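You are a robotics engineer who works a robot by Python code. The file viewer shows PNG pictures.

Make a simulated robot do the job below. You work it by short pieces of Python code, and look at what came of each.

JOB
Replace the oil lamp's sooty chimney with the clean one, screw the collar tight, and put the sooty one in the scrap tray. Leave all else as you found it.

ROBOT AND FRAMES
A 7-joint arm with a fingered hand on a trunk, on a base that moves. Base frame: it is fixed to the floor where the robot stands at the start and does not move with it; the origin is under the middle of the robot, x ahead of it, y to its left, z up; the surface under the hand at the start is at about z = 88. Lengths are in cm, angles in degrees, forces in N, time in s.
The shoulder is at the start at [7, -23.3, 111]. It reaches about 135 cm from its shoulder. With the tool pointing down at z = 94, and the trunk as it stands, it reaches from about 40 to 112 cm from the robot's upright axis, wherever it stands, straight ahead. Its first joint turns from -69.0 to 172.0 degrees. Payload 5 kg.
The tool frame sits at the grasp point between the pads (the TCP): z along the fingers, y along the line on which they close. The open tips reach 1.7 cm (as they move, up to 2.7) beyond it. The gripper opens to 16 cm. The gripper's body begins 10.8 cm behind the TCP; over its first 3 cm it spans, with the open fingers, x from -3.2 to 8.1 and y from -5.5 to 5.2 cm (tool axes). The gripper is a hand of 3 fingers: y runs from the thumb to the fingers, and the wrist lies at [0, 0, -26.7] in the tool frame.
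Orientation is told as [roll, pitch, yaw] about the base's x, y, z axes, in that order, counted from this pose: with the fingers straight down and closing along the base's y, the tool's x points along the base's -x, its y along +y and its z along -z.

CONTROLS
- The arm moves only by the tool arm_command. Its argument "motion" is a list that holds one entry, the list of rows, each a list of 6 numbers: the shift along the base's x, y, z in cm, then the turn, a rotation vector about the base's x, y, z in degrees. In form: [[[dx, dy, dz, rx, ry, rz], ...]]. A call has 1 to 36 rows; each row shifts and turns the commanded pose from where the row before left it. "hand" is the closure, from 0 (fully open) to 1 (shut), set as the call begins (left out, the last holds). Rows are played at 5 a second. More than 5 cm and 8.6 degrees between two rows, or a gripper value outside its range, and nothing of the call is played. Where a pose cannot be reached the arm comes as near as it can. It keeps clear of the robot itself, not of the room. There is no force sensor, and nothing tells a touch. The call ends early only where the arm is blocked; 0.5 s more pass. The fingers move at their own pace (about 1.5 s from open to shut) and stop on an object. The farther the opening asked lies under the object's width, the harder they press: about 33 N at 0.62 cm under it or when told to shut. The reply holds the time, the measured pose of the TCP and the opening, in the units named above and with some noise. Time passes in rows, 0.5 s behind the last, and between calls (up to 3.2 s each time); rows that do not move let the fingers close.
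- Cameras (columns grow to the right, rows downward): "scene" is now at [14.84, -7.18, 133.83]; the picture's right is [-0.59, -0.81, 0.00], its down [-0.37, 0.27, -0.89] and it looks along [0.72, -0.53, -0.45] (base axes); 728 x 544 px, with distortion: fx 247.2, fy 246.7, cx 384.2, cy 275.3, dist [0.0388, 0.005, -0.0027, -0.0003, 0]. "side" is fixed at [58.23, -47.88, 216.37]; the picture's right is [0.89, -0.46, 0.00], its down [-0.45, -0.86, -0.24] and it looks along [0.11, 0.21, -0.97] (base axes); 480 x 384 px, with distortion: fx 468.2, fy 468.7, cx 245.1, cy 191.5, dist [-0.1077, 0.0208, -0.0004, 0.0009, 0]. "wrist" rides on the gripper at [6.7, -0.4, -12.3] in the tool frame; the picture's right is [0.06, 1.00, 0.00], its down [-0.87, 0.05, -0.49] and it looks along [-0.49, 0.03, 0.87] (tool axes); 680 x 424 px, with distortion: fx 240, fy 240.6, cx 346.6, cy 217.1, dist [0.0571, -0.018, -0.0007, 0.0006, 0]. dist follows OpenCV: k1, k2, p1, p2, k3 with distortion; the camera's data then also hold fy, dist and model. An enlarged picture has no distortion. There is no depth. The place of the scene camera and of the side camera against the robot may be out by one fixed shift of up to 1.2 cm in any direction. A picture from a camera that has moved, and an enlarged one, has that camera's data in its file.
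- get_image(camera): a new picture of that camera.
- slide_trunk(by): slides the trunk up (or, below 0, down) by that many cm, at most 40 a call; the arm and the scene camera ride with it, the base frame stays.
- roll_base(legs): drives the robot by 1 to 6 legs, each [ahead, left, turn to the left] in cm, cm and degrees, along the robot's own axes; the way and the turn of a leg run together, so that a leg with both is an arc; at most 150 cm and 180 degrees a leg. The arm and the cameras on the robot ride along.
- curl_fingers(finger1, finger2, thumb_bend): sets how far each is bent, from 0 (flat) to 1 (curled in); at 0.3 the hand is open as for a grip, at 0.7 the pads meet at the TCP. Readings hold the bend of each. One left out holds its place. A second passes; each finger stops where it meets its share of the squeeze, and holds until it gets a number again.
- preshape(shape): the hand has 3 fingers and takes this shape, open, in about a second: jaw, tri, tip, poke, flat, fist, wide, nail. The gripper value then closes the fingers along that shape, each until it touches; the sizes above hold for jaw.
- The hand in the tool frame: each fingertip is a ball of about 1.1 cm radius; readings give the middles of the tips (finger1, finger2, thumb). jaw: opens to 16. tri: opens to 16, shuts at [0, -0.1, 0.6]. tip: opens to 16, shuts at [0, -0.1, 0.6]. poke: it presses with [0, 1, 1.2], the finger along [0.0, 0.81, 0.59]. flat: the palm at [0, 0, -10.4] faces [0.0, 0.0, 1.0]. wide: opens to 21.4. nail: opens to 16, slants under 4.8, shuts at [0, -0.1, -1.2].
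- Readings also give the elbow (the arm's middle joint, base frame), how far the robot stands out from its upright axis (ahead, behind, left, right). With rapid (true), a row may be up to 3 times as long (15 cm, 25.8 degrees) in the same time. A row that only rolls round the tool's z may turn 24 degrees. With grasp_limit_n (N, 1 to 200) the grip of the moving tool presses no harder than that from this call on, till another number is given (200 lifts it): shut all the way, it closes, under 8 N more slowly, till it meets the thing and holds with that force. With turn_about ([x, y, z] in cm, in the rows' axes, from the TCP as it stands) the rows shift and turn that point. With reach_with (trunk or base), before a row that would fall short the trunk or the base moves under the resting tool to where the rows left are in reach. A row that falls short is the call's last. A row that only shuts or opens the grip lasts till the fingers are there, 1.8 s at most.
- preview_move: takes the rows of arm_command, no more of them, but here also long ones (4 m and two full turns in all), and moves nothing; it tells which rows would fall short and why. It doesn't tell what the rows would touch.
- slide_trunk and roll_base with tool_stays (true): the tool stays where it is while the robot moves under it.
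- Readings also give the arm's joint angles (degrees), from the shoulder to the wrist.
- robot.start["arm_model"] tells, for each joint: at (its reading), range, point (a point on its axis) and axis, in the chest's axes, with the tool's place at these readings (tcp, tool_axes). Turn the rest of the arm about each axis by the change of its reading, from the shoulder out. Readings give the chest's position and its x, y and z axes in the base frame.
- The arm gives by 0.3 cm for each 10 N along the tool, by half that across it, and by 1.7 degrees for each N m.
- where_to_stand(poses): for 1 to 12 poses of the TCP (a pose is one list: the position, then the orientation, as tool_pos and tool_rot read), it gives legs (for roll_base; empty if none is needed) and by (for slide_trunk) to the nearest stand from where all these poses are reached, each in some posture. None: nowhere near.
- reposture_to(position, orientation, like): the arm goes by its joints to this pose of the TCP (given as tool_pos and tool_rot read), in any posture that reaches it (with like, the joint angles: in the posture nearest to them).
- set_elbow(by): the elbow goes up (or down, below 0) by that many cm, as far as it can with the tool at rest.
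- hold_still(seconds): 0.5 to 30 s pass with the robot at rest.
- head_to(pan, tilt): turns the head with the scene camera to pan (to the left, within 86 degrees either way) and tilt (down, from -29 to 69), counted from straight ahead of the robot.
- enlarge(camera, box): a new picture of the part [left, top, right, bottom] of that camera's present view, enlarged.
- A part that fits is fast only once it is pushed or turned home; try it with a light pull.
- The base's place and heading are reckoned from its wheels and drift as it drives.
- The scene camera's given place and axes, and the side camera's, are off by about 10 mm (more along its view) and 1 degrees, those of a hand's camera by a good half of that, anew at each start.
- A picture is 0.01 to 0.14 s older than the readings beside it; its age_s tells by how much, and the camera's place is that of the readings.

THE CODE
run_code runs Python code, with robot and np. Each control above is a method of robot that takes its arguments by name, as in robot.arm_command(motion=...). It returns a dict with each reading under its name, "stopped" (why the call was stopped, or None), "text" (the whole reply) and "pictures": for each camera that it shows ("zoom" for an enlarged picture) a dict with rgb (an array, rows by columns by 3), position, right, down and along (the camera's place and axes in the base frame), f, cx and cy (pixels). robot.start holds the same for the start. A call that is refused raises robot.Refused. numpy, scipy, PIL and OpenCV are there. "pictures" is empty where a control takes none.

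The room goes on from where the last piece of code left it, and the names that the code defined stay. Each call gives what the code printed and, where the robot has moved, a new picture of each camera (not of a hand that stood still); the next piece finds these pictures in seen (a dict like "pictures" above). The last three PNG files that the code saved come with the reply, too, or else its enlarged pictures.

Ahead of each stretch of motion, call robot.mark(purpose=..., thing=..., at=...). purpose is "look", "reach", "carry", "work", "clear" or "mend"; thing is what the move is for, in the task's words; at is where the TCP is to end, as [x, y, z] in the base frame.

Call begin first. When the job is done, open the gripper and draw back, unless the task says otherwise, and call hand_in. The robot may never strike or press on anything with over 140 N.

Request:
begin()

```text
The code runs in /workdir/runs/start0.
time: 0.0
tool_pos: [63.24, -2.16, 120.52]
tool_rot: [0.1, 0.1, -0.1]
grip_width: 16.0
shape: jaw
bend: [0.3, 0.3, 0.3]
fingertips: [[1.43, 8.96, 0.62], [-1.5, 8.98, 0.66], [0.03, -9.16, 0.53]]
joint angles: [143.9, 20.4, -108.1, 101.8, -83.7, 49.2, 75.9]
elbow: [39.7, -39.6, 153.9]
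trunk travel left (down, up): [-50.0, 44.0]
robot x, y, heading: [0.12, 0.37, 0.0]
stands out: [69.4, 28.0, 28.0, 48.2]
chest position: [0.51, -0.28, 110.94]
chest axes: [[1.0, 0.0, -0.0037], [0.0, 1.0, 0.0026], [0.0037, -0.0026, 1.0]]
head pan, tilt: [-36.2, 26.8]
at 0 s; pictures: scene, wrist, side
```

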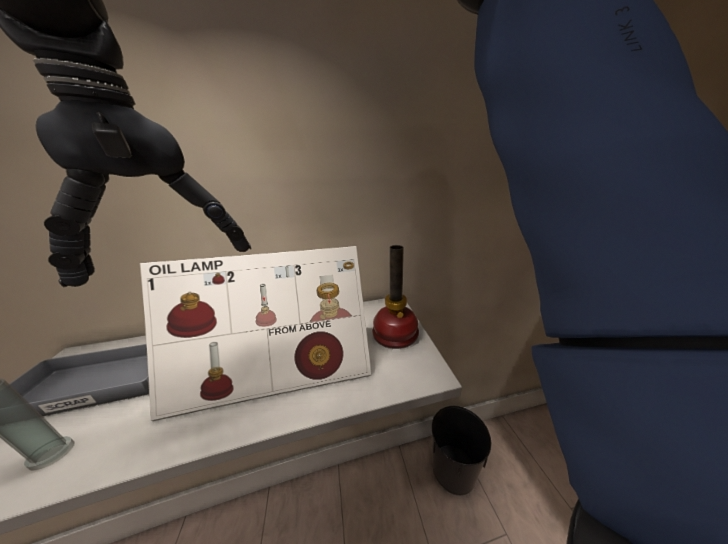

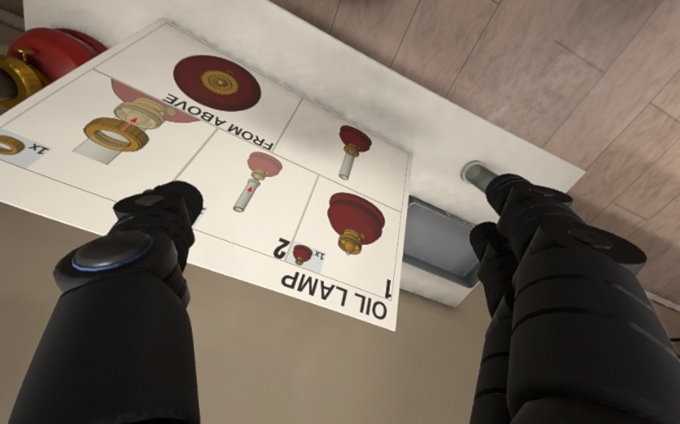

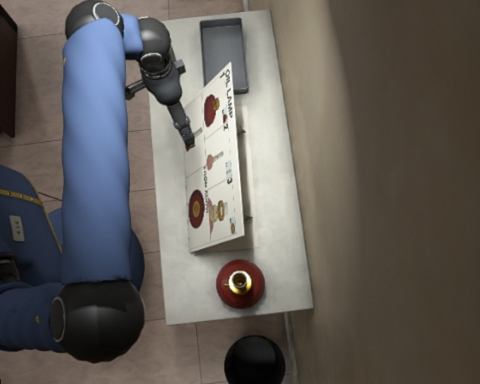

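```python
from PIL import Image
import cv2, json
print(robot.start.keys())
print(json.dumps(robot.start['arm_model']))
for k,p in robot.start['pictures'].items():
    print(k,{a:b for a,b in p.items() if a!='rgb'})
def zoom(cam,box,name=None):
    r=robot.enlarge(camera=cam,box=box)
    p=r['pictures']['zoom']
    if name: Image.fromarray(p['rgb']).save(name)
    return p
z1=zoom('scene',[135,240,375,425],'z1.png')
z2=zoom('scene',[340,235,460,360],'z2.png')
z3=zoom('wrist',[0,20,280,230],'z3.png')
print({a:b for a,b in z1.items() if a!='rgb'}, z1['rgb'].shape)
```

```text
dict_keys(['stopped', 'text', 'time', 'tool_pos', 'tool_rot', 'grip_width', 'shape', 'bend', 'fingertips', 'joint angles', 'elbow', 'trunk travel left (down, up)', 'robot x, y, heading', 'stands out', 'chest position', 'chest axes', 'head pan, tilt', 'pictures', 'arm_model'])
{"at": [143.88, 20.36, -108.08, 101.78, -83.68, 49.17, 75.87], "range": [[-66.0, 170.0], [-23.0, 147.0], [-147.0, 147.0], [2.0, 144.0], [-84.0, 84.0], [-115.0, 115.0], [-172.0, 172.0]], "point": [[6.58, -14.24, 0.12], [6.58, -23.04, 0.14], [15.85, -28.86, 12.95], [39.14, -39.1, 43.15], [55.24, 0.32, 42.9], [62.2, -1.44, 36.79], [62.23, -1.46, 31.29]], "axis": [[0.0, -1.0, 0.0026], [0.8099, -0.0015, -0.5865], [0.5499, -0.3459, 0.7603], [-0.7066, 0.2926, 0.6442], [0.6292, -0.1566, 0.7613], [0.244, 0.9698, -0.0022], [0.0065, -0.0038, -1.0]], "slides": [false, false, false, false, false, false, false], "tcp": [62.37, -1.54, 10.12], "tool_axes": [[-1.0, -0.0001, -0.0065], [-0.0001, 1.0, -0.0038], [0.0065, -0.0038, -1.0]]}
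scene {'position': array([ 14.84,  -7.18, 133.83]), 'right': array([-5.907e-01, -8.069e-01,  1.000e-04]), 'down': array([-0.3669,  0.2684, -0.8907]), 'along': array([ 0.7187, -0.5262, -0.4546]), 'f': 247.2, 'cx': 384.2, 'cy': 275.3, 'fy': 246.7, 'dist': array([ 0.0388,  0.005 , -0.0027, -0.0003,  0.    ]), 'model': 'radial', 'age_s': 0.027}
wrist {'position': array([ 56.69,  -2.45, 132.88]), 'right': array([-0.0621,  0.998 ,  0.0022]), 'down': array([0.8697, 0.0531, 0.4906]), 'along': array([ 0.4896,  0.0323, -0.8714]), 'f': 240.0, 'cx': 346.6, 'cy': 217.1, 'fy': 240.6, 'dist': array([ 0.0571, -0.018 , -0.0007,  0.0006,  0.    ]), 'model': 'radial', 'age_s': 0.034}
side {'position': array([ 58.23, -47.88, 216.37]), 'right': array([ 0.8861, -0.4634,  0.    ]), 'down': array([-0.4501, -0.8606, -0.2382]), 'along': array([ 0.1104,  0.2111, -0.9712]), 'f': 468.2, 'cx': 245.1, 'cy': 191.5, 'fy': 468.7, 'dist': array([-0.1077,  0.0208, -0.0004,  0.0009,  0.    ]), 'model': 'radial', 'age_s': 0.088}
{'position': array([ 14.84,  -7.18, 133.83]), 'right': array([-5.907e-01, -8.069e-01,  1.000e-04]), 'down': array([-0.3669,  0.2684, -0.8907]), 'along': array([ 0.7187, -0.5262, -0.4546]), 'f': 730.1, 'cx': 730.1, 'cy': 104.1, 'age_s': 0.027} (543, 728, 3)
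at 0 s; pictures: z1.png, z2.png, z3.png
```

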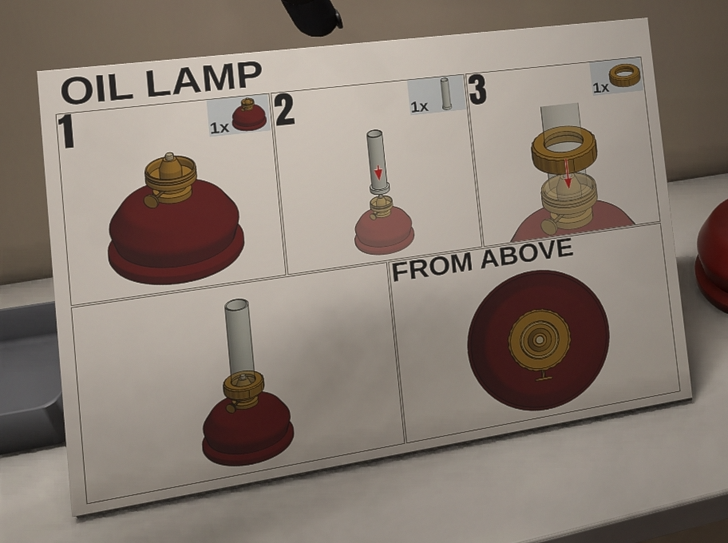

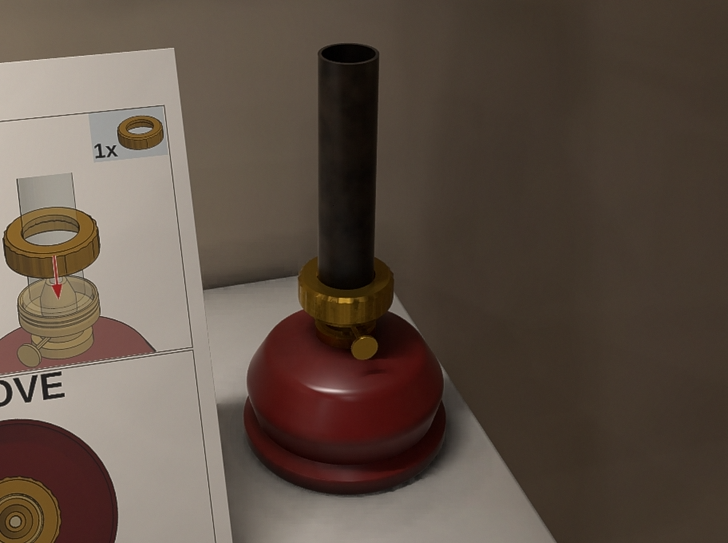

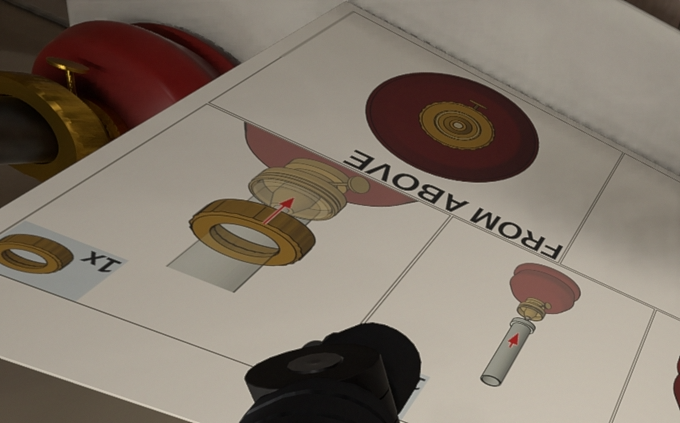

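```python
z4=zoom('scene',[0,360,130,480],'z4.png')
z5=zoom('side',[200,245,290,325],'z5.png')
z6=zoom('scene',[366,280,426,325],'z6.png')
for z in (z4,z5,z6): print({a:b for a,b in z.items() if a!='rgb'}, z['rgb'].shape)
```

```text
{'position': array([ 14.84,  -7.18, 133.83]), 'right': array([-5.907e-01, -8.069e-01,  1.000e-04]), 'down': array([-0.3669,  0.2684, -0.8907]), 'along': array([ 0.7187, -0.5262, -0.4546]), 'f': 1169.7, 'cx': 1657.8, 'cy': -370.6, 'age_s': 0.027} (543, 728, 3)
{'position': array([ 58.23, -47.88, 216.37]), 'right': array([ 0.8861, -0.4634,  0.    ]), 'down': array([-0.4501, -0.8606, -0.2382]), 'along': array([ 0.1104,  0.2111, -0.9712]), 'f': 2214.4, 'cx': 240.7, 'cy': -253.2, 'age_s': 0.088} (384, 480, 3)
{'position': array([ 14.84,  -7.18, 133.83]), 'right': array([-5.907e-01, -8.069e-01,  1.000e-04]), 'down': array([-0.3669,  0.2684, -0.8907]), 'along': array([ 0.7187, -0.5262, -0.4546]), 'f': 2975.1, 'cx': 222.0, 'cy': -56.5, 'age_s': 0.027} (543, 728, 3)
at 0 s; pictures: z4.png, z5.png, z6.png
```

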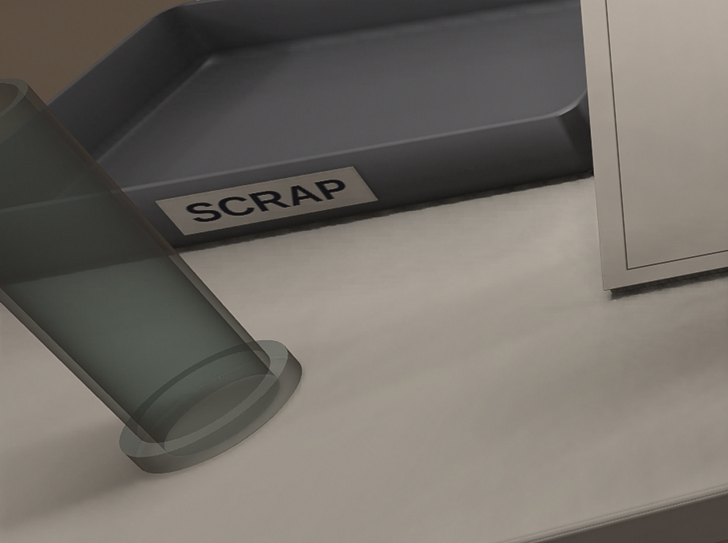

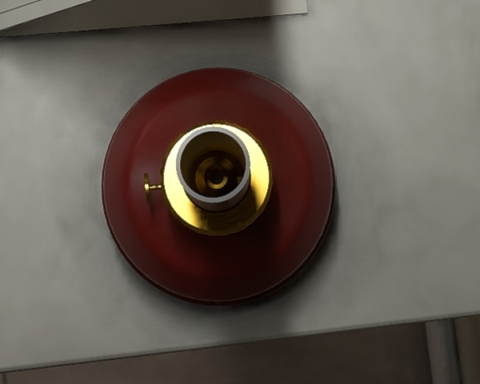

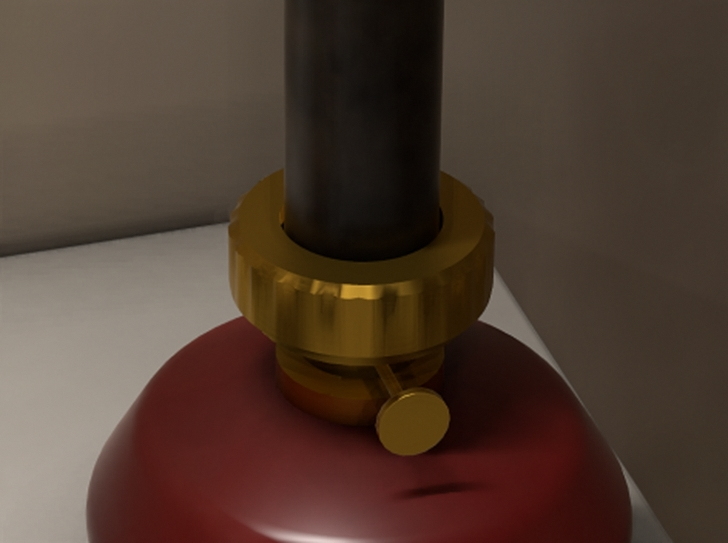

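```python
z7=zoom('scene',[295,258,365,325],'z7.png')
z8=zoom('side',[120,0,330,170],'z8.png')
z9=zoom('wrist',[400,130,560,260],'z9.png')
for z in (z7,z8,z9): print({a:b for a,b in z.items() if a!='rgb'}, z['rgb'].shape)
```

```text
{'position': array([ 14.84,  -7.18, 133.83]), 'right': array([-5.907e-01, -8.069e-01,  1.000e-04]), 'down': array([-0.3669,  0.2684, -0.8907]), 'along': array([ 0.7187, -0.5262, -0.4546]), 'f': 2000.4, 'cx': 800.7, 'cy': 139.8, 'age_s': 0.027} (543, 728, 3)
{'position': array([ 58.23, -47.88, 216.37]), 'right': array([ 0.8861, -0.4634,  0.    ]), 'down': array([-0.4501, -0.8606, -0.2382]), 'along': array([ 0.1104,  0.2111, -0.9712]), 'f': 1028.3, 'cx': 286.0, 'cy': 431.1, 'age_s': 0.088} (384, 480, 3)
{'position': array([ 56.69,  -2.45, 132.88]), 'right': array([-0.0621,  0.998 ,  0.0022]), 'down': array([0.8697, 0.0531, 0.4906]), 'along': array([ 0.4896,  0.0323, -0.8714]), 'f': 790.3, 'cx': -86.9, 'cy': 283.0, 'age_s': 0.034} (423, 680, 3)
at 0 s; pictures: z7.png, z8.png, z9.png
```

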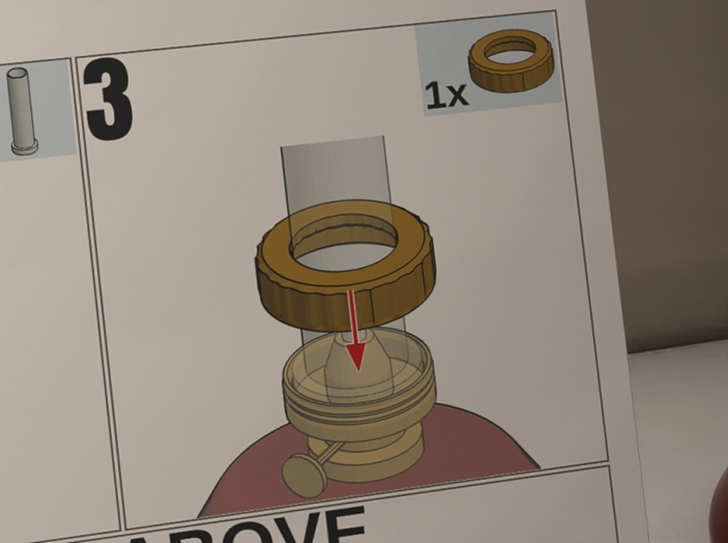

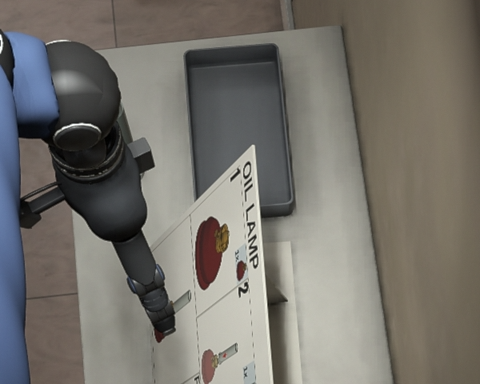

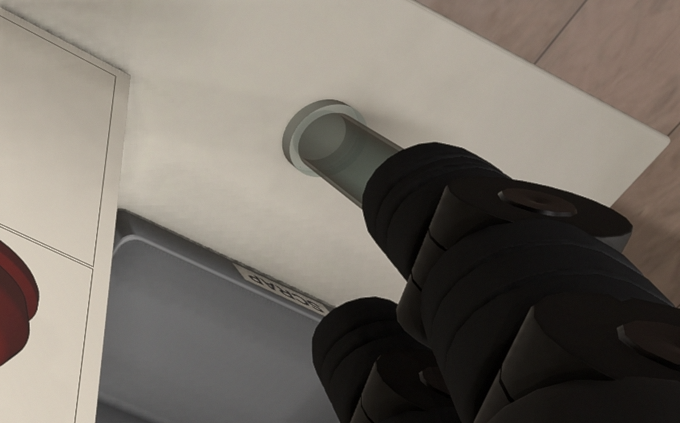

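```python
np.set_printoptions(precision=2,suppress=True)
def ray(p,u,v):
    f=p['f'];fy=p.get('fy',f)
    if 'dist' in p and p['dist'] is not None:
        K=np.array([[f,0,p['cx']],[0,fy,p['cy']],[0,0,1]])
        x,y=cv2.undistortPoints(np.array([[[u,v]]],float),K,np.array(p['dist'],float))[0,0]
    else:
        x=(u-p['cx'])/f;y=(v-p['cy'])/fy
    d=x*np.array(p['right'])+y*np.array(p['down'])+np.array(p['along'])
    return np.array(p['position'],float),d/np.linalg.norm(d)
def atz(p,u,v,z):
    o,d=ray(p,u,v);return o+d*(z-o[2])/d[2]
def tri(*obs):
    A=np.zeros((3,3));b=np.zeros(3);R=[]
    for p,u,v in obs:
        o,d=ray(p,u,v);M=np.eye(3)-np.outer(d,d);A+=M;b+=M@o;R.append((o,M))
    X=np.linalg.solve(A,b)
    return X,np.array([np.linalg.norm(M@(X-o)) for o,M in R])
def proj(p,X):
    X=np.atleast_2d(np.array(X,float))-p['position']
    c=np.stack([X@p['right'],X@p['down'],X@p['along']],1)
    x=c[:,0]/c[:,2];y=c[:,1]/c[:,2]
    if 'dist' in p and p['dist'] is not None:
        k1,k2,p1,p2,k3=p['dist'];r2=x*x+y*y;s=1+k1*r2+k2*r2**2+k3*r2**3
        x,y=x*s+2*p1*x*y+p2*(r2+2*x*x),y*s+p1*(r2+2*y*y)+2*p2*x*y
    return np.stack([p['cx']+p['f']*x,p['cy']+p.get('fy',p['f'])*y],1)
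S0=robot.start['pictures']['scene'];W0=robot.start['pictures']['wrist'];D0=robot.start['pictures']['side']
print('chim top',tri((z2,348,53),(z5,213,164)))
print('collar top',tri((z6,361,226),(z5,217,178)))
print('knob',tri((z6,413,423),(z5,147,188),(z3,62,65)))
print('table corner FR',tri((S0,462,386),(D0,167,324)))
print('card TL',tri((z1,38,72),(D0,231,62),(W0,395,331)))
print('card TR',tri((z1,647,18),(D0,244,235)))
print('card BR',tri((z1,692,399),(D0,190,252),(W0,165,18)))
print('card BL',tri((z1,73,516),(z9,130,76)))
print('clean base',tri((z4,215,412),(z9,322,135)))
for z in (84,86,88):
  print(z,'corners',[atz(D0,u,v,z)[:2] for u,v in [(167,324),(314,309),(269,11)]],atz(W0,585,171,z)[:2], atz(S0,462,386,z)[:2])
```

```text
chim top (array([ 59.35, -42.72, 112.52]), array([0.57, 0.57]))
collar top (array([ 59.32, -42.76,  97.7 ]), array([0.7, 0.7]))
knob (array([ 55.93, -41.64,  95.74]), array([1.07, 0.84, 0.99]))
table corner FR (array([ 36.32, -43.12,  86.42]), array([1.08, 1.08]))
card TL (array([ 82.4 ,   4.99, 113.04]), array([0.92, 0.39, 0.97]))
card TR (array([ 64.84, -34.61, 112.97]), array([0.58, 0.58]))
card BR (array([ 50.84, -28.8 ,  86.5 ]), array([0.94, 1.08, 0.61]))
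card BL (array([68.51, 11.27, 84.66]), array([0.37, 0.37]))
clean base (array([71.42, 23.9 , 84.62]), array([0.59, 0.59]))
84 corners [array([ 36.82, -42.39]), array([ 74.66, -57.56]), array([108.33,  31.1 ])] [70.47 47.27] [ 36.56 -45.72]
86 corners [array([ 37.14, -42.48]), array([ 74.41, -57.41]), array([107.58,  29.9 ])] [69.91 45.23] [ 35.69 -44.17]
88 corners [array([ 37.46, -42.56]), array([ 74.16, -57.27]), array([106.82,  28.71])] [69.34 43.2 ] [ 34.82 -42.62]
at 0 s; pictures: none, as the robot has not moved
```

```python
from scipy.spatial.transform import Rotation as Rot, Slerp
from scipy.optimize import least_squares
R0=np.diag([-1.,1,-1])
def Rof(rpy): return Rot.from_euler('xyz',rpy,degrees=True).as_matrix()@R0
def rpy(R): return Rot.from_matrix(R@R0).as_euler('xyz',degrees=True)
def rv(Ra,Rb): return Rot.from_matrix(Rb@Ra.T).as_rotvec(degrees=True)
st=robot.start
p0=np.array(st['tool_pos']);Rs=Rof(st['tool_rot'])
print(Rs.T@(W0['position']-p0), Rs.T@W0['right'],Rs.T@W0['down'],Rs.T@W0['along'])
def rows_of(p,R,poses):
    out=[]
    for q,Q in poses:
        out.append([float(v) for v in list(np.array(q)-p)+list(rv(R,Q))]);p=np.array(q);R=Q
    return out
C=np.array([59.3,-42.7,97.])
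poses=[(np.array([48,-25,116.]),Rof([0,-20,-15])),(np.array([49,-39,104.]),Rof([0,-33,-25]))]+[(C,Rof([0,-33,a])) for a in range(-30,151,15)]
r=robot.preview_move(motion=[rows_of(p0,Rs,poses)])
print(r['text'])
print(r.keys())
```

```text
[  6.57  -0.28 -12.35] [ 0.06  1.   -0.  ] [-0.87  0.06 -0.49] [-0.49  0.03  0.87]
would fall short: row 2, 3, 4, 5, 15 (row 2: joint 1, 4 at its end (1 is at the shoulder); short by 13.5 cm and 12.0 degrees; another posture of the arm reaches the last pose; with reach_with the robot looks for a place from which the rows are in reach)
fingertips at the last pose, as now bent (base frame): [[55.5, -50.8, 95.7], [53.3, -49.6, 97.3], [63.6, -34.5, 96.7]]
dict_keys(['stopped', 'text', 'would fall short', 'fingertips at the last pose, as now bent (base frame)', 'pictures'])
at 0 s; pictures: scene, wrist, side
```

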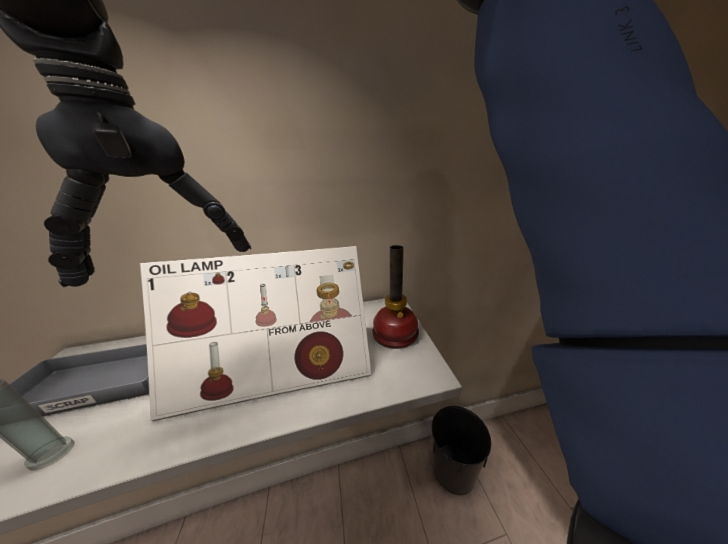

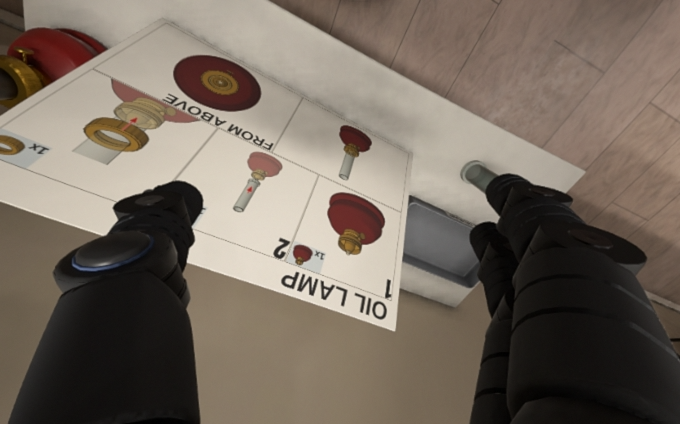

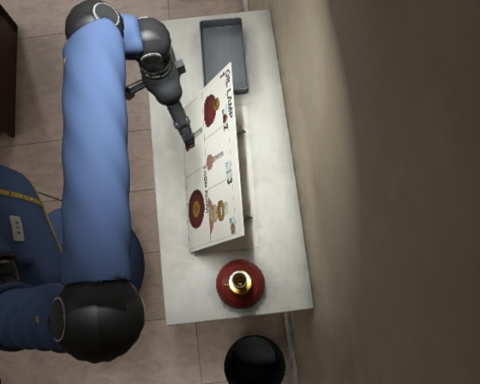

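```python
AM=st['arm_model'];q_at=np.array(AM['at']);rng=np.array(AM['range']);PT=np.array(AM['point']);AX=np.array(AM['axis']);AX/=np.linalg.norm(AX,axis=1)[:,None]
TCP0=np.array(AM['tcp']);TA=np.array(AM['tool_axes']).T
def rotm(a,t):
    K=np.array([[0,-a[2],a[1]],[a[2],0,-a[0]],[-a[1],a[0],0]]);return np.eye(3)+np.sin(t)*K+(1-np.cos(t))*K@K
def fk(q,chest=np.array([0.51,-0.28,110.94]),Rc=np.eye(3)):
    R=Rc.copy();t=np.array(chest,float);pts=[];axs=[]
    for i in range(7):
        pts.append(R@PT[i]+t);axs.append(R@AX[i])
        Ri=rotm(AX[i],np.radians(q[i]-q_at[i]));t=R@(PT[i]-Ri@PT[i])+t;R=R@Ri
    return R@TCP0+t,R@TA,np.array(pts),np.array(axs)
def ik(p,R,q0,chest,Rc=np.eye(3),it=60,wmid=0.3):
    q=np.array(q0,float);mid=rng.mean(1);half=(rng[:,1]-rng[:,0])/2
    for k in range(it):
        a,A,pts,axs=fk(q,chest,Rc)
        e=np.r_[p-a,Rot.from_matrix(R@A.T).as_rotvec()*30]
        J=np.r_[np.cross(axs,a-pts).T,axs.T*30]
        Jp=J.T@np.linalg.inv(J@J.T+1.0*np.eye(6))
        u=(q-mid)/half;g=-wmid*u**5/np.radians(half)*(k<it-10)
        dq=Jp@e+(np.eye(7)-np.linalg.pinv(J)@J)@g
        s=np.abs(dq).max();dq*=min(1,0.25/max(s,1e-9))
        q=np.clip(q+np.degrees(dq),rng[:,0],rng[:,1])
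    a,A,pts,axs=fk(q,chest,Rc)
    return q,np.linalg.norm(p-a),np.linalg.norm(rv(A,R)),pts
print(fk(q_at)[0],fk(q_at)[2])
for dx,dz in [(0,0),(0,20),(0,35),(-15,0),(-15,20),(-15,35)]:
    ch=np.array([0.51+dx,-0.28,110.94+dz]);q=q_at.copy()
    print('base dx',dx,'trunk',dz)
    for a in range(-40,141,30):
        q,e1,e2,pts=ik(C,Rof([0,-33,a]),q,ch)
        print('  ',a,np.round(q),round(e1,1),round(e2,1),'elbow',np.round(pts[3]),'w',np.round(pts[4]))
```

```text
[ 62.88  -1.82 121.06] [[  7.09 -14.52 111.06]
 [  7.09 -23.32 111.08]
 [ 16.36 -29.14 123.89]
 [ 39.65 -39.38 154.09]
 [ 55.75   0.04 153.84]
 [ 62.71  -1.72 147.73]
 [ 62.74  -1.74 142.23]]
base dx 0 trunk 0
   -40 [ 152.   52. -140.  141.  -81.   -6.  116.] 0.0 0.0 elbow [ 27. -66. 142.] w [ 45. -30. 128.]
   -10 [ 141.   75. -119.  142.  -84.   -8.   75.] 0.2 0.3 elbow [ 20. -77. 124.] w [ 41. -40. 128.]
   20 [114.  87. -89. 137. -78.   3.  33.] 0.0 0.0 elbow [ 13. -79. 114.] w [ 41. -49. 127.]
   50 [103.  88. -80. 127. -74.  19.  -3.] 0.0 0.0 elbow [ 12. -79. 113.] w [ 45. -55. 127.]
   80 [116.  83. -97. 117. -79.  34. -37.] 0.0 0.0 elbow [ 17. -79. 116.] w [ 52. -58. 128.]
   110 [ 138.   70. -130.  108.  -81.   48.  -72.] 0.0 0.0 elbow [ 24. -75. 126.] w [ 61. -55. 128.]
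   140 [ 142.   52. -147.  102.  -83.   58. -109.] 0.0 0.0 elbow [ 32. -66. 138.] w [ 69. -48. 128.]
base dx 0 trunk 20
   -40 [ 125.   52. -141.  140.  -77.  -31.  123.] 0.0 0.0 elbow [ 39. -66. 150.] w [ 49. -31. 128.]
   -10 [ 101.   79. -107.  141.  -72.  -34.   68.] 0.0 0.0 elbow [ 22. -78. 133.] w [ 45. -42. 129.]
   20 [ 81.  90. -87. 136. -55. -17.  20.] 0.0 0.0 elbow [ 11. -79. 131.] w [ 43. -52. 127.]
   50 [ 71.  91. -77. 127. -53.   5. -13.] 0.0 0.0 elbow [ 10. -80. 131.] w [ 46. -57. 127.]
   80 [ 76.  85. -79. 117. -65.  22. -44.] 0.0 0.0 elbow [ 16. -79. 130.] w [ 54. -59. 128.]
   110 [ 105.   74. -112.  108.  -73.   34.  -74.] 0.0 0.0 elbow [ 26. -76. 135.] w [ 63. -57. 129.]
   140 [ 118.   59. -135.  102.  -75.   42. -104.] 0.0 0.0 elbow [ 36. -70. 144.] w [ 70. -50. 129.]
base dx 0 trunk 35
   -40 [ 100.   54. -133.  132.  -75.  -47.  120.] 0.0 0.0 elbow [ 43. -67. 150.] w [ 52. -32. 128.]
   -10 [ 68.  78. -94. 133. -51. -49.  49.] 0.0 0.0 elbow [ 21. -78. 140.] w [ 45. -45. 128.]
   20 [ 53.  86. -82. 129. -34. -26.   5.] 0.0 0.0 elbow [ 13. -79. 142.] w [ 43. -53. 127.]
   50 [ 49.  86. -74. 121. -38.  -3. -23.] 0.0 0.0 elbow [ 13. -79. 142.] w [ 47. -58. 127.]
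   80 [ 55.  81. -74. 111. -54.  15. -51.] 0.0 0.0 elbow [ 18. -78. 140.] w [ 55. -60. 128.]
   110 [  81.   72. -101.  102.  -66.   26.  -80.] 0.0 0.0 elbow [ 28. -76. 142.] w [ 64. -58. 129.]
   140 [  98.   59. -125.   96.  -70.   34. -106.] 0.0 0.0 elbow [ 39. -70. 149.] w [ 71. -51. 129.]
base dx -15 trunk 0
   -40 [ 140.   47. -136.  121.  -77.   -7.  104.] 0.0 0.0 elbow [ 20. -62. 140.] w [ 45. -30. 128.]
   -10 [ 130.   65. -118.  123.  -75.  -11.   66.] 0.0 0.0 elbow [ 14. -73. 127.] w [ 41. -40. 128.]
   20 [ 118.   74. -101.  119.  -70.   -0.   26.] 0.0 0.0 elbow [  9. -76. 119.] w [ 41. -49. 127.]
   50 [114.  75. -99. 110. -68.  18.  -8.] 0.0 0.0 elbow [  9. -77. 118.] w [ 45. -55. 127.]
   80 [ 122.   68. -114.   98.  -71.   37.  -42.] 0.0 0.0 elbow [ 14. -74. 123.] w [ 52. -57. 128.]
   110 [ 131.   52. -137.   87.  -73.   57.  -79.] 0.0 0.0 elbow [ 21. -66. 133.] w [ 62. -53. 128.]
   140 [ 130.   34. -147.   76.  -84.   70. -128.] 5.2 8.3 elbow [ 31. -53. 139.] w [ 71. -43. 129.]
base dx -15 trunk 20
   -40 [ 117.   50. -131.  121.  -74.  -27.  108.] 0.0 0.0 elbow [ 27. -64. 146.] w [ 48. -32. 129.]
   -10 [  99.   68. -106.  123.  -66.  -30.   60.] 0.0 0.0 elbow [ 16. -74. 134.] w [ 44. -42. 128.]
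   20 [ 85.  77. -90. 119. -55. -14.  18.] 0.0 0.0 elbow [  9. -77. 130.] w [ 42. -51. 127.]
   50 [ 82.  77. -86. 110. -56.   7. -15.] 0.0 0.0 elbow [  9. -77. 129.] w [ 46. -57. 127.]
   80 [ 94.  70. -99.  98. -63.  26. -47.] 0.0 0.0 elbow [ 15. -75. 132.] w [ 54. -59. 128.]
   110 [ 108.   58. -122.   87.  -68.   43.  -79.] 0.0 0.0 elbow [ 24. -69. 139.] w [ 63. -55. 129.]
   140 [ 114.   41. -143.   78.  -71.   56. -113.] 0.0 0.0 elbow [ 33. -58. 147.] w [ 70. -48. 128.]
base dx -15 trunk 35
   -40 [  95.   52. -121.  114.  -71.  -40.  103.] 0.0 0.0 elbow [ 30. -65. 148.] w [ 50. -33. 129.]
   -10 [ 73.  68. -94. 117. -53. -40.  47.] 0.0 0.0 elbow [ 16. -74. 139.] w [ 44. -44. 128.]
   20 [ 63.  74. -82. 114. -42. -21.   7.] 0.0 0.0 elbow [  9. -76. 138.] w [ 43. -52. 127.]
   50 [ 61.  73. -78. 105. -46.   1. -24.] 0.0 0.0 elbow [ 10. -76. 138.] w [ 47. -58. 127.]
   80 [ 73.  68. -89.  93. -56.  20. -53.] 0.0 0.0 elbow [ 16. -74. 139.] w [ 54. -59. 128.]
   110 [  90.   56. -114.   81.  -63.   37.  -84.] 0.0 0.0 elbow [ 26. -68. 145.] w [ 63. -56. 129.]
   140 [  99.   42. -134.   72.  -68.   49. -114.] 0.0 0.0 elbow [ 36. -58. 150.] w [ 71. -49. 128.]
at 0 s; pictures: none, as the robot has not moved
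```

```python
LOG=[]
def keep(tag,r,pics=None):
    d={k:v for k,v in r.items() if k!='pictures'};d['tag']=tag;d['pictures']=dict(pics if pics is not None else r.get('pictures',{}));LOG.append(d);return d
keep('start',st)
Z0=dict(z1=z1,z2=z2,z3=z3,z4=z4,z5=z5,z6=z6,z7=z7,z8=z8,z9=z9)
# sharp tiles of the start views, kept for the later fit
Z0['s_lamp']=zoom('scene',[340,240,460,355]);Z0['s_cardL']=zoom('scene',[135,250,275,425]);Z0['s_cardR']=zoom('scene',[255,240,385,400])
Z0['w_cardA']=zoom('wrist',[0,10,290,200]);Z0['w_cardB']=zoom('wrist',[200,120,440,340])
Z0['d_card']=zoom('side',[160,150,290,260])
robot.mark(purpose='reach',thing='collar',at=[59.3,-42.7,97.3])
r=robot.slide_trunk(by=22,tool_stays=True);print(r['text']);last=r
Image.fromarray(Z0['d_card']['rgb']).save('a.png')
```

```text
time: 3.8
tool_pos: [63.24, -2.16, 120.47]
tool_rot: [0.1, 0.1, -0.1]
grip_width: 16.0
shape: jaw
bend: [0.3, 0.3, 0.3]
fingertips: [[1.43, 8.96, 0.62], [-1.5, 8.98, 0.66], [0.03, -9.16, 0.53]]
joint angles: [129.0, 23.5, -109.2, 116.1, -71.7, 30.5, 91.5]
elbow: [48.53, -42.31, 165.17]
trunk travel left (down, up): [-72.0, 22.0]
robot x, y, heading: [0.12, 0.37, 0.0]
stands out: [68.6, 28.0, 28.0, 51.5]
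chest position: [0.57, -0.33, 132.81]
chest axes: [[1.0, 0.0, -0.0043], [0.0, 1.0, 0.0027], [0.0043, -0.0027, 1.0]]
head pan, tilt: [-36.2, 26.8]
at 4 s; pictures: scene, wrist, side, a.png
```

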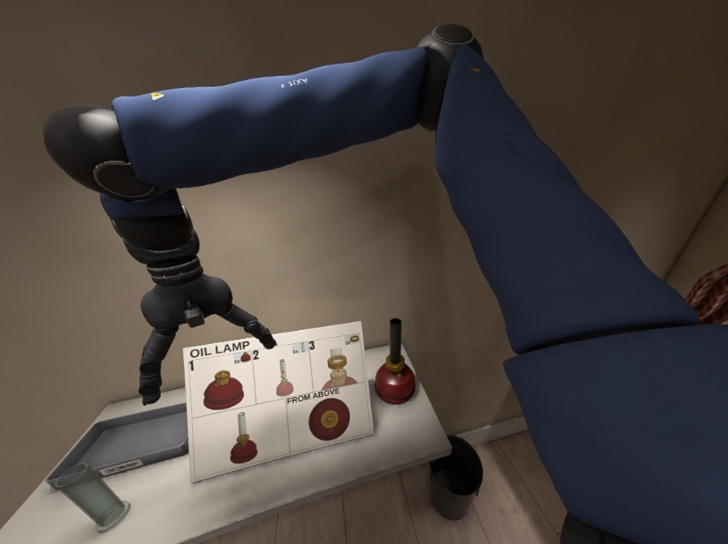

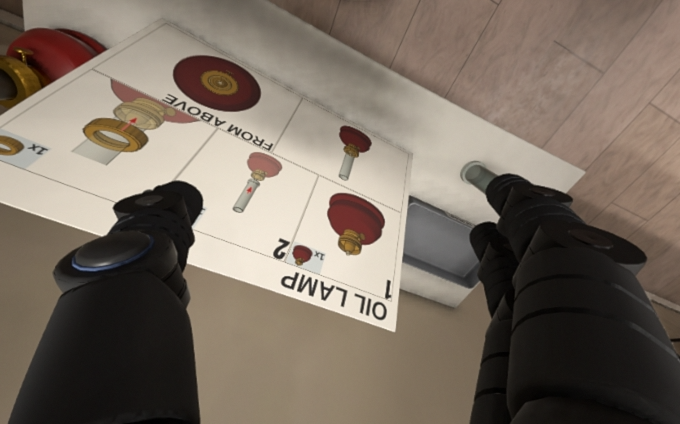

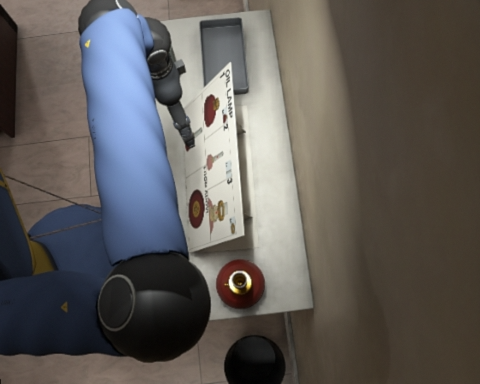

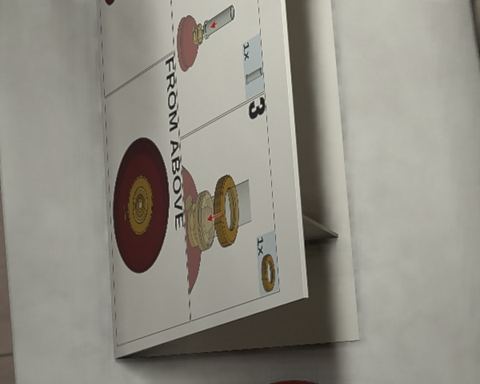

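```python
S1=seen['scene'];keep('trunk',last,seen)
Z1={}
Z1['s_lamp']=zoom('scene',[335,310,455,410]);Z1['s_cardL']=zoom('scene',[175,335,300,490]);Z1['s_cardR']=zoom('scene',[270,315,385,460])
Z1['s_clean']=zoom('scene',[35,450,155,540],'b.png');Z1['s_hand']=zoom('scene',[115,255,295,415],'c.png')
Z1['far']=zoom('scene',[600,170,728,340],'a.png')
print(S1['position'],ray(S1,712,295),ray(S1,668,272),ray(S1,728,180))
print([atz(S1,u,v,0) for u,v in [(480,442),(527,430),(455,510)]])
```

```text
[ 15.01  -7.26 155.66] (array([ 15.01,  -7.26, 155.66]), array([-0.03, -0.94, -0.33])) (array([ 15.01,  -7.26, 155.66]), array([ 0.05, -0.95, -0.3 ])) (array([ 15.01,  -7.26, 155.66]), array([ 0.05, -0.99, -0.09]))
[array([  52.25, -104.66,    0.  ]), array([  39.95, -134.17,    0.  ]), array([ 41.41, -68.53,   0.  ])]
at 4 s; pictures: b.png, c.png, a.png
```

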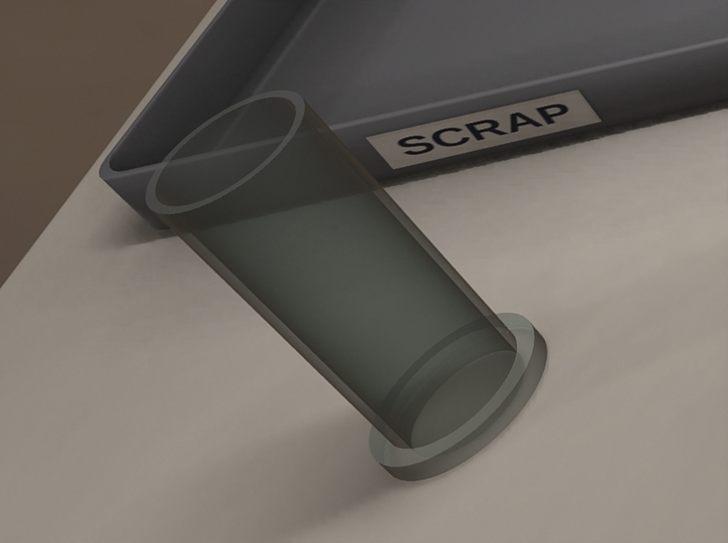

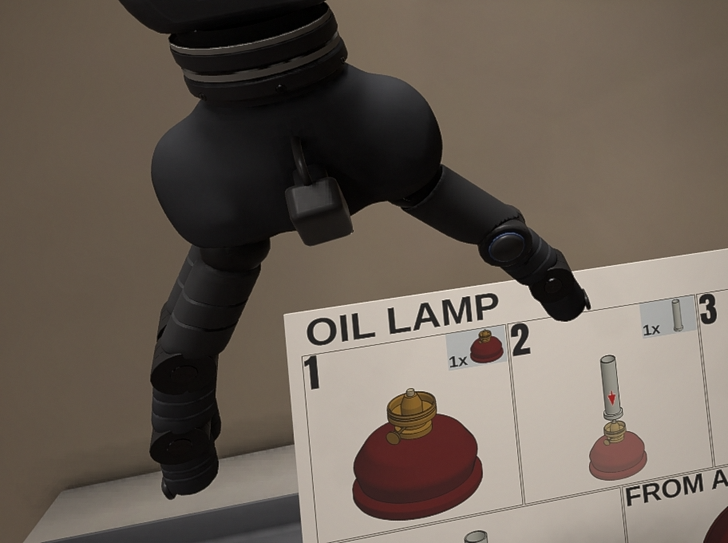

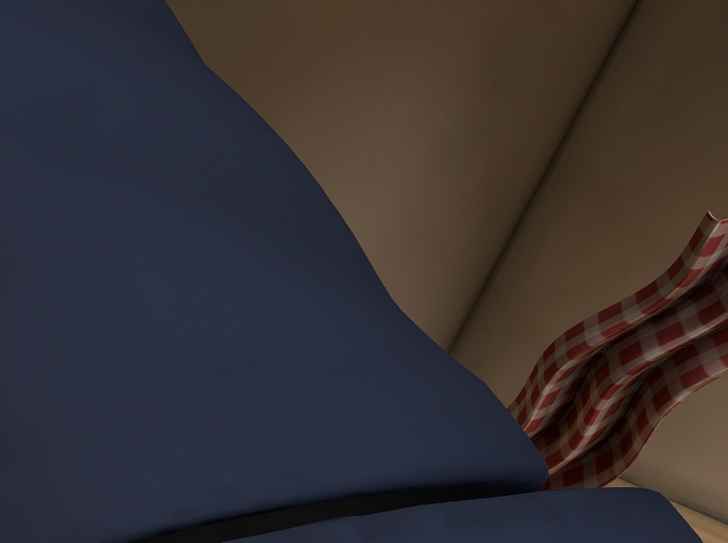

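```python
from scipy.interpolate import CubicSpline, PchipInterpolator
from scipy.spatial.transform import RotationSpline
def cur(r=None):
    r=r or last
    return np.array(r['tool_pos'],float),Rof(r['tool_rot'])
def timed(fun,vmax=3.0,wmax=6.0,nmin=2,ramp=2):
    # fun(s), s in 0..1 -> (p,R); returns poses at eased, limited steps
    ss=np.linspace(0,1,301);P=[fun(s) for s in ss]
    c=np.r_[0,np.cumsum([max(np.linalg.norm(b[0]-a[0])/vmax,np.linalg.norm(rv(a[1],b[1]))/wmax,1e-9) for a,b in zip(P[:-1],P[1:])])]
    n=nmin
    while True:
        w=np.array([min(1,(i+1)/(ramp+1),(n-i)/(ramp+1)) for i in range(n)])
        if w.sum()>=c[-1]: break
        n+=1
    t=np.cumsum(w)/w.sum()*c[-1]
    return [fun(float(np.interp(x,c,ss))) for x in t]
def spline(way):
    # way: list of (p, rpy)
    P=np.array([w[0] for w in way],float);E=np.array([w[1] for w in way],float)
    d=np.r_[0,np.cumsum(np.linalg.norm(np.diff(P,axis=0),axis=1)+0.15*np.linalg.norm(np.diff(E,axis=0),axis=1)+1e-6)];d/=d[-1]
    fp=PchipInterpolator(d,P);fe=PchipInterpolator(d,E)
    return lambda s:(fp(s),Rof(fe(s)))
def play(poses,start=None,hand=None,tag='',pre=0,post=0,**kw):
    global last
    p,R=start if start is not None else cur()
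    rows=[[0.]*6]*pre+rows_of(p,R,poses)+[[0.]*6]*post
    assert len(rows)<=36,len(rows)
    a=dict(motion=[rows]);a.update(kw)
    if hand is not None:a['hand']=float(hand)
    last=robot.arm_command(**a);keep(tag,last)
    print(tag,'t',last['time'],'pos',last['tool_pos'],'rot',last['tool_rot'],'w',last['grip_width'],'bend',last['bend'],'q',last['joint angles'],'stopped',last['stopped'])
    return last
def go(way,vmax=3.0,wmax=6.0,dry=False,**kw):
    p,R=cur();poses=timed(spline([(p,np.array(last['tool_rot']))]+way),vmax,wmax)
    if dry:
        print(len(poses),robot.preview_move(motion=[rows_of(p,R,poses)])['text']);return poses
    return play(poses,**kw)
w1=[([55,-11,119.5],[0,-10,-3]),([50,-24,115],[0,-22,-6])]
w2=[([49,-35,109],[0,-29,-9]),([51,-41,103],[0,-33,-10]),([59.3,-42.7,97.3],[0,-33,-10])]
_=go(w1+w2,dry=True)
robot.mark(purpose='reach',thing='collar',at=[59.3,-42.7,97.3])
r=go(w1,hand=0.4,tag='app1');print(r['text'],r['pictures'].keys())
```

```text
22 would fall short: row 8, 9, 10, 11, 12, 13, 14, 15 (row 8: joint 4 at its end (1 is at the shoulder); short by 2.7 cm and 2.0 degrees; another posture of the arm reaches the last pose; with reach_with the robot looks for a place from which the rows are in reach)
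fingertips at the last pose, as now bent (base frame): [[59.9, -33.6, 96.1], [62.4, -34.0, 97.7], [57.9, -51.7, 97.1]]
app1 t 8.2 pos [52.57, -16.21, 118.16] rot [-0.1, -14.8, -4.1] w 9.42 bend [0.46, 0.46, 0.47] q [162.2, 21.0, -146.0, 144.0, -36.0, 13.9, 106.2] stopped None
time: 8.2
tool_pos: [52.57, -16.21, 118.16]
tool_rot: [-0.1, -14.8, -4.1]
grip_width: 9.42
shape: jaw
bend: [0.46, 0.46, 0.47]
fingertips: [[1.46, 5.83, 0.51], [-1.48, 5.81, 0.57], [-0.03, -5.89, 0.54]]
joint angles: [162.2, 21.0, -146.0, 144.0, -36.0, 13.9, 106.2]
elbow: [26.37, -41.59, 182.92]
out of reach, approached as far as the arm can: row 8 (row 8: joint 3, 4 at its end (1 is at the shoulder); short by 2.8 cm and 3.0 degrees)
joints allow a turn about the tool's z of: [60.0, -270.0]
trunk travel left (down, up): [-72.0, 22.0]
robot x, y, heading: [0.12, 0.37, 0.0]
stands out: [56.0, 28.0, 28.0, 51.3]
chest position: [0.25, -0.5, 133.05]
chest axes: [[1.0, 0.0, -0.0026], [0.0, 1.0, 0.0031], [0.0026, -0.0031, 1.0]]
head pan, tilt: [-36.2, 26.8] dict_keys([])
at 8 s; pictures: scene, wrist, side
```

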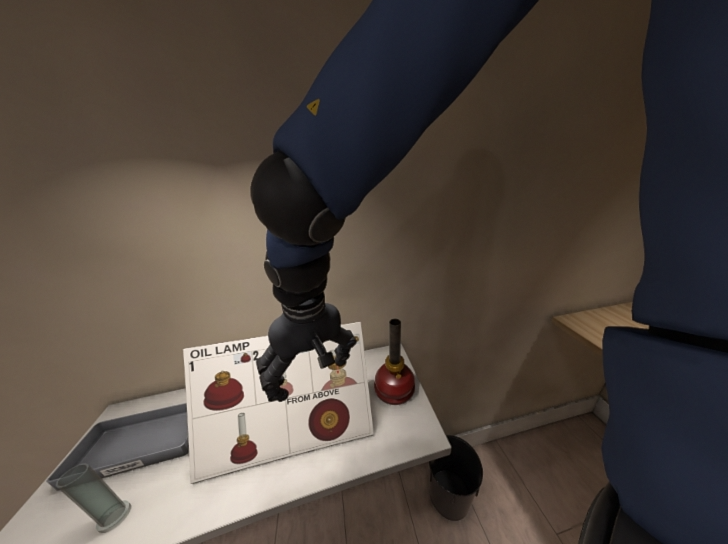

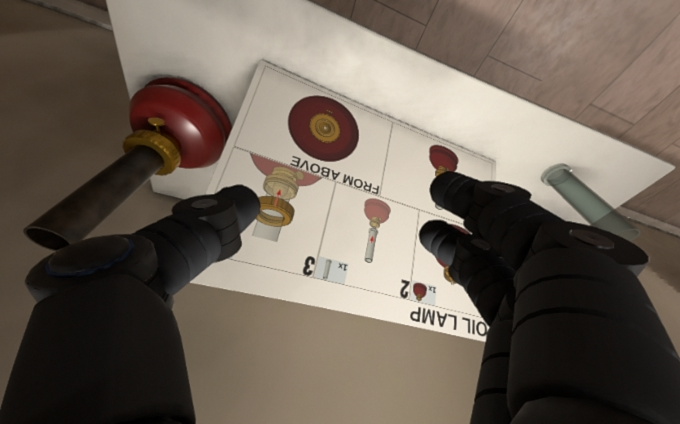

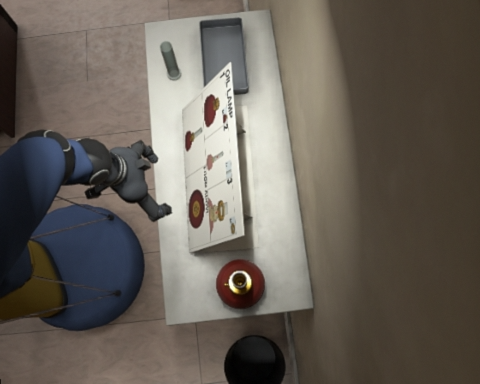

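```python
LOG[-1]['pictures']=dict(seen);S2,W2,D2=seen['scene'],seen['wrist'],seen['side']
Z2={}
Z2['w_lamp']=zoom('wrist',[10,60,250,260],'a.png');Z2['w_cardA']=zoom('wrist',[200,50,420,230]);Z2['w_cardB']=zoom('wrist',[260,170,500,340]);Z2['w_clean']=zoom('wrist',[525,150,660,255],'b.png')
Z2['d_clean']=zoom('side',[130,10,260,110],'c.png');Z2['d_cardA']=zoom('side',[170,55,260,170]);Z2['d_cardB']=zoom('side',[170,150,260,260]);Z2['d_lamp']=zoom('side',[200,250,280,314])
for name,w in {'a':[([53,-30,111],[0,-16,0]),([52,-41,104],[0,-28,5]),([59.3,-42.7,97.3],[0,-33,5])],
               'b':[([53,-28,110],[0,-14,3]),([52,-41,104],[0,-26,15]),([59.3,-42.7,97.3],[0,-33,15])],
               'c':[([53,-28,110],[0,-14,-5]),([52.5,-41,103],[0,-26,-10]),([59.3,-42.7,97.3],[0,-33,-10])]}.items():
    print(name);_=go(w+[([59.3,-42.7,97.3],[0,-33,60]),([59.3,-42.7,97.3],[0,-33,115])],dry=True,vmax=4,wmax=8)
```

```text
a
26 would fall short: row 2, 4, 6, 7, 8 (row 2: joint 3, 4 at its end (1 is at the shoulder); short by 2.6 cm and 1.0 degrees; another posture of the arm reaches the last pose; with reach_with the robot looks for a place from which the rows are in reach)
fingertips at the last pose, as now bent (base frame): [[54.3, -45.9, 96.0], [53.2, -43.6, 97.7], [64.4, -39.9, 97.0]]
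b
25 would fall short: row 3, 6, 7, 8, 9 (row 3: joint 3, 4 at its end (1 is at the shoulder); short by 2.0 cm and 3.0 degrees; another posture of the arm reaches the last pose; with reach_with the robot looks for a place from which the rows are in reach)
fingertips at the last pose, as now bent (base frame): [[54.3, -45.9, 96.0], [53.2, -43.6, 97.7], [64.4, -39.9, 97.0]]
c
28 would fall short: row 3, 6, 7, 8, 9 (row 3: joint 3, 4 at its end (1 is at the shoulder); short by 2.0 cm and 2.0 degrees; another posture of the arm reaches the last pose; with reach_with the robot looks for a place from which the rows are in reach)
fingertips at the last pose, as now bent (base frame): [[54.3, -45.9, 96.0], [53.2, -43.6, 97.7], [64.4, -39.9, 97.0]]
at 8 s; pictures: scene, wrist, side, a.png, b.png, c.png
```

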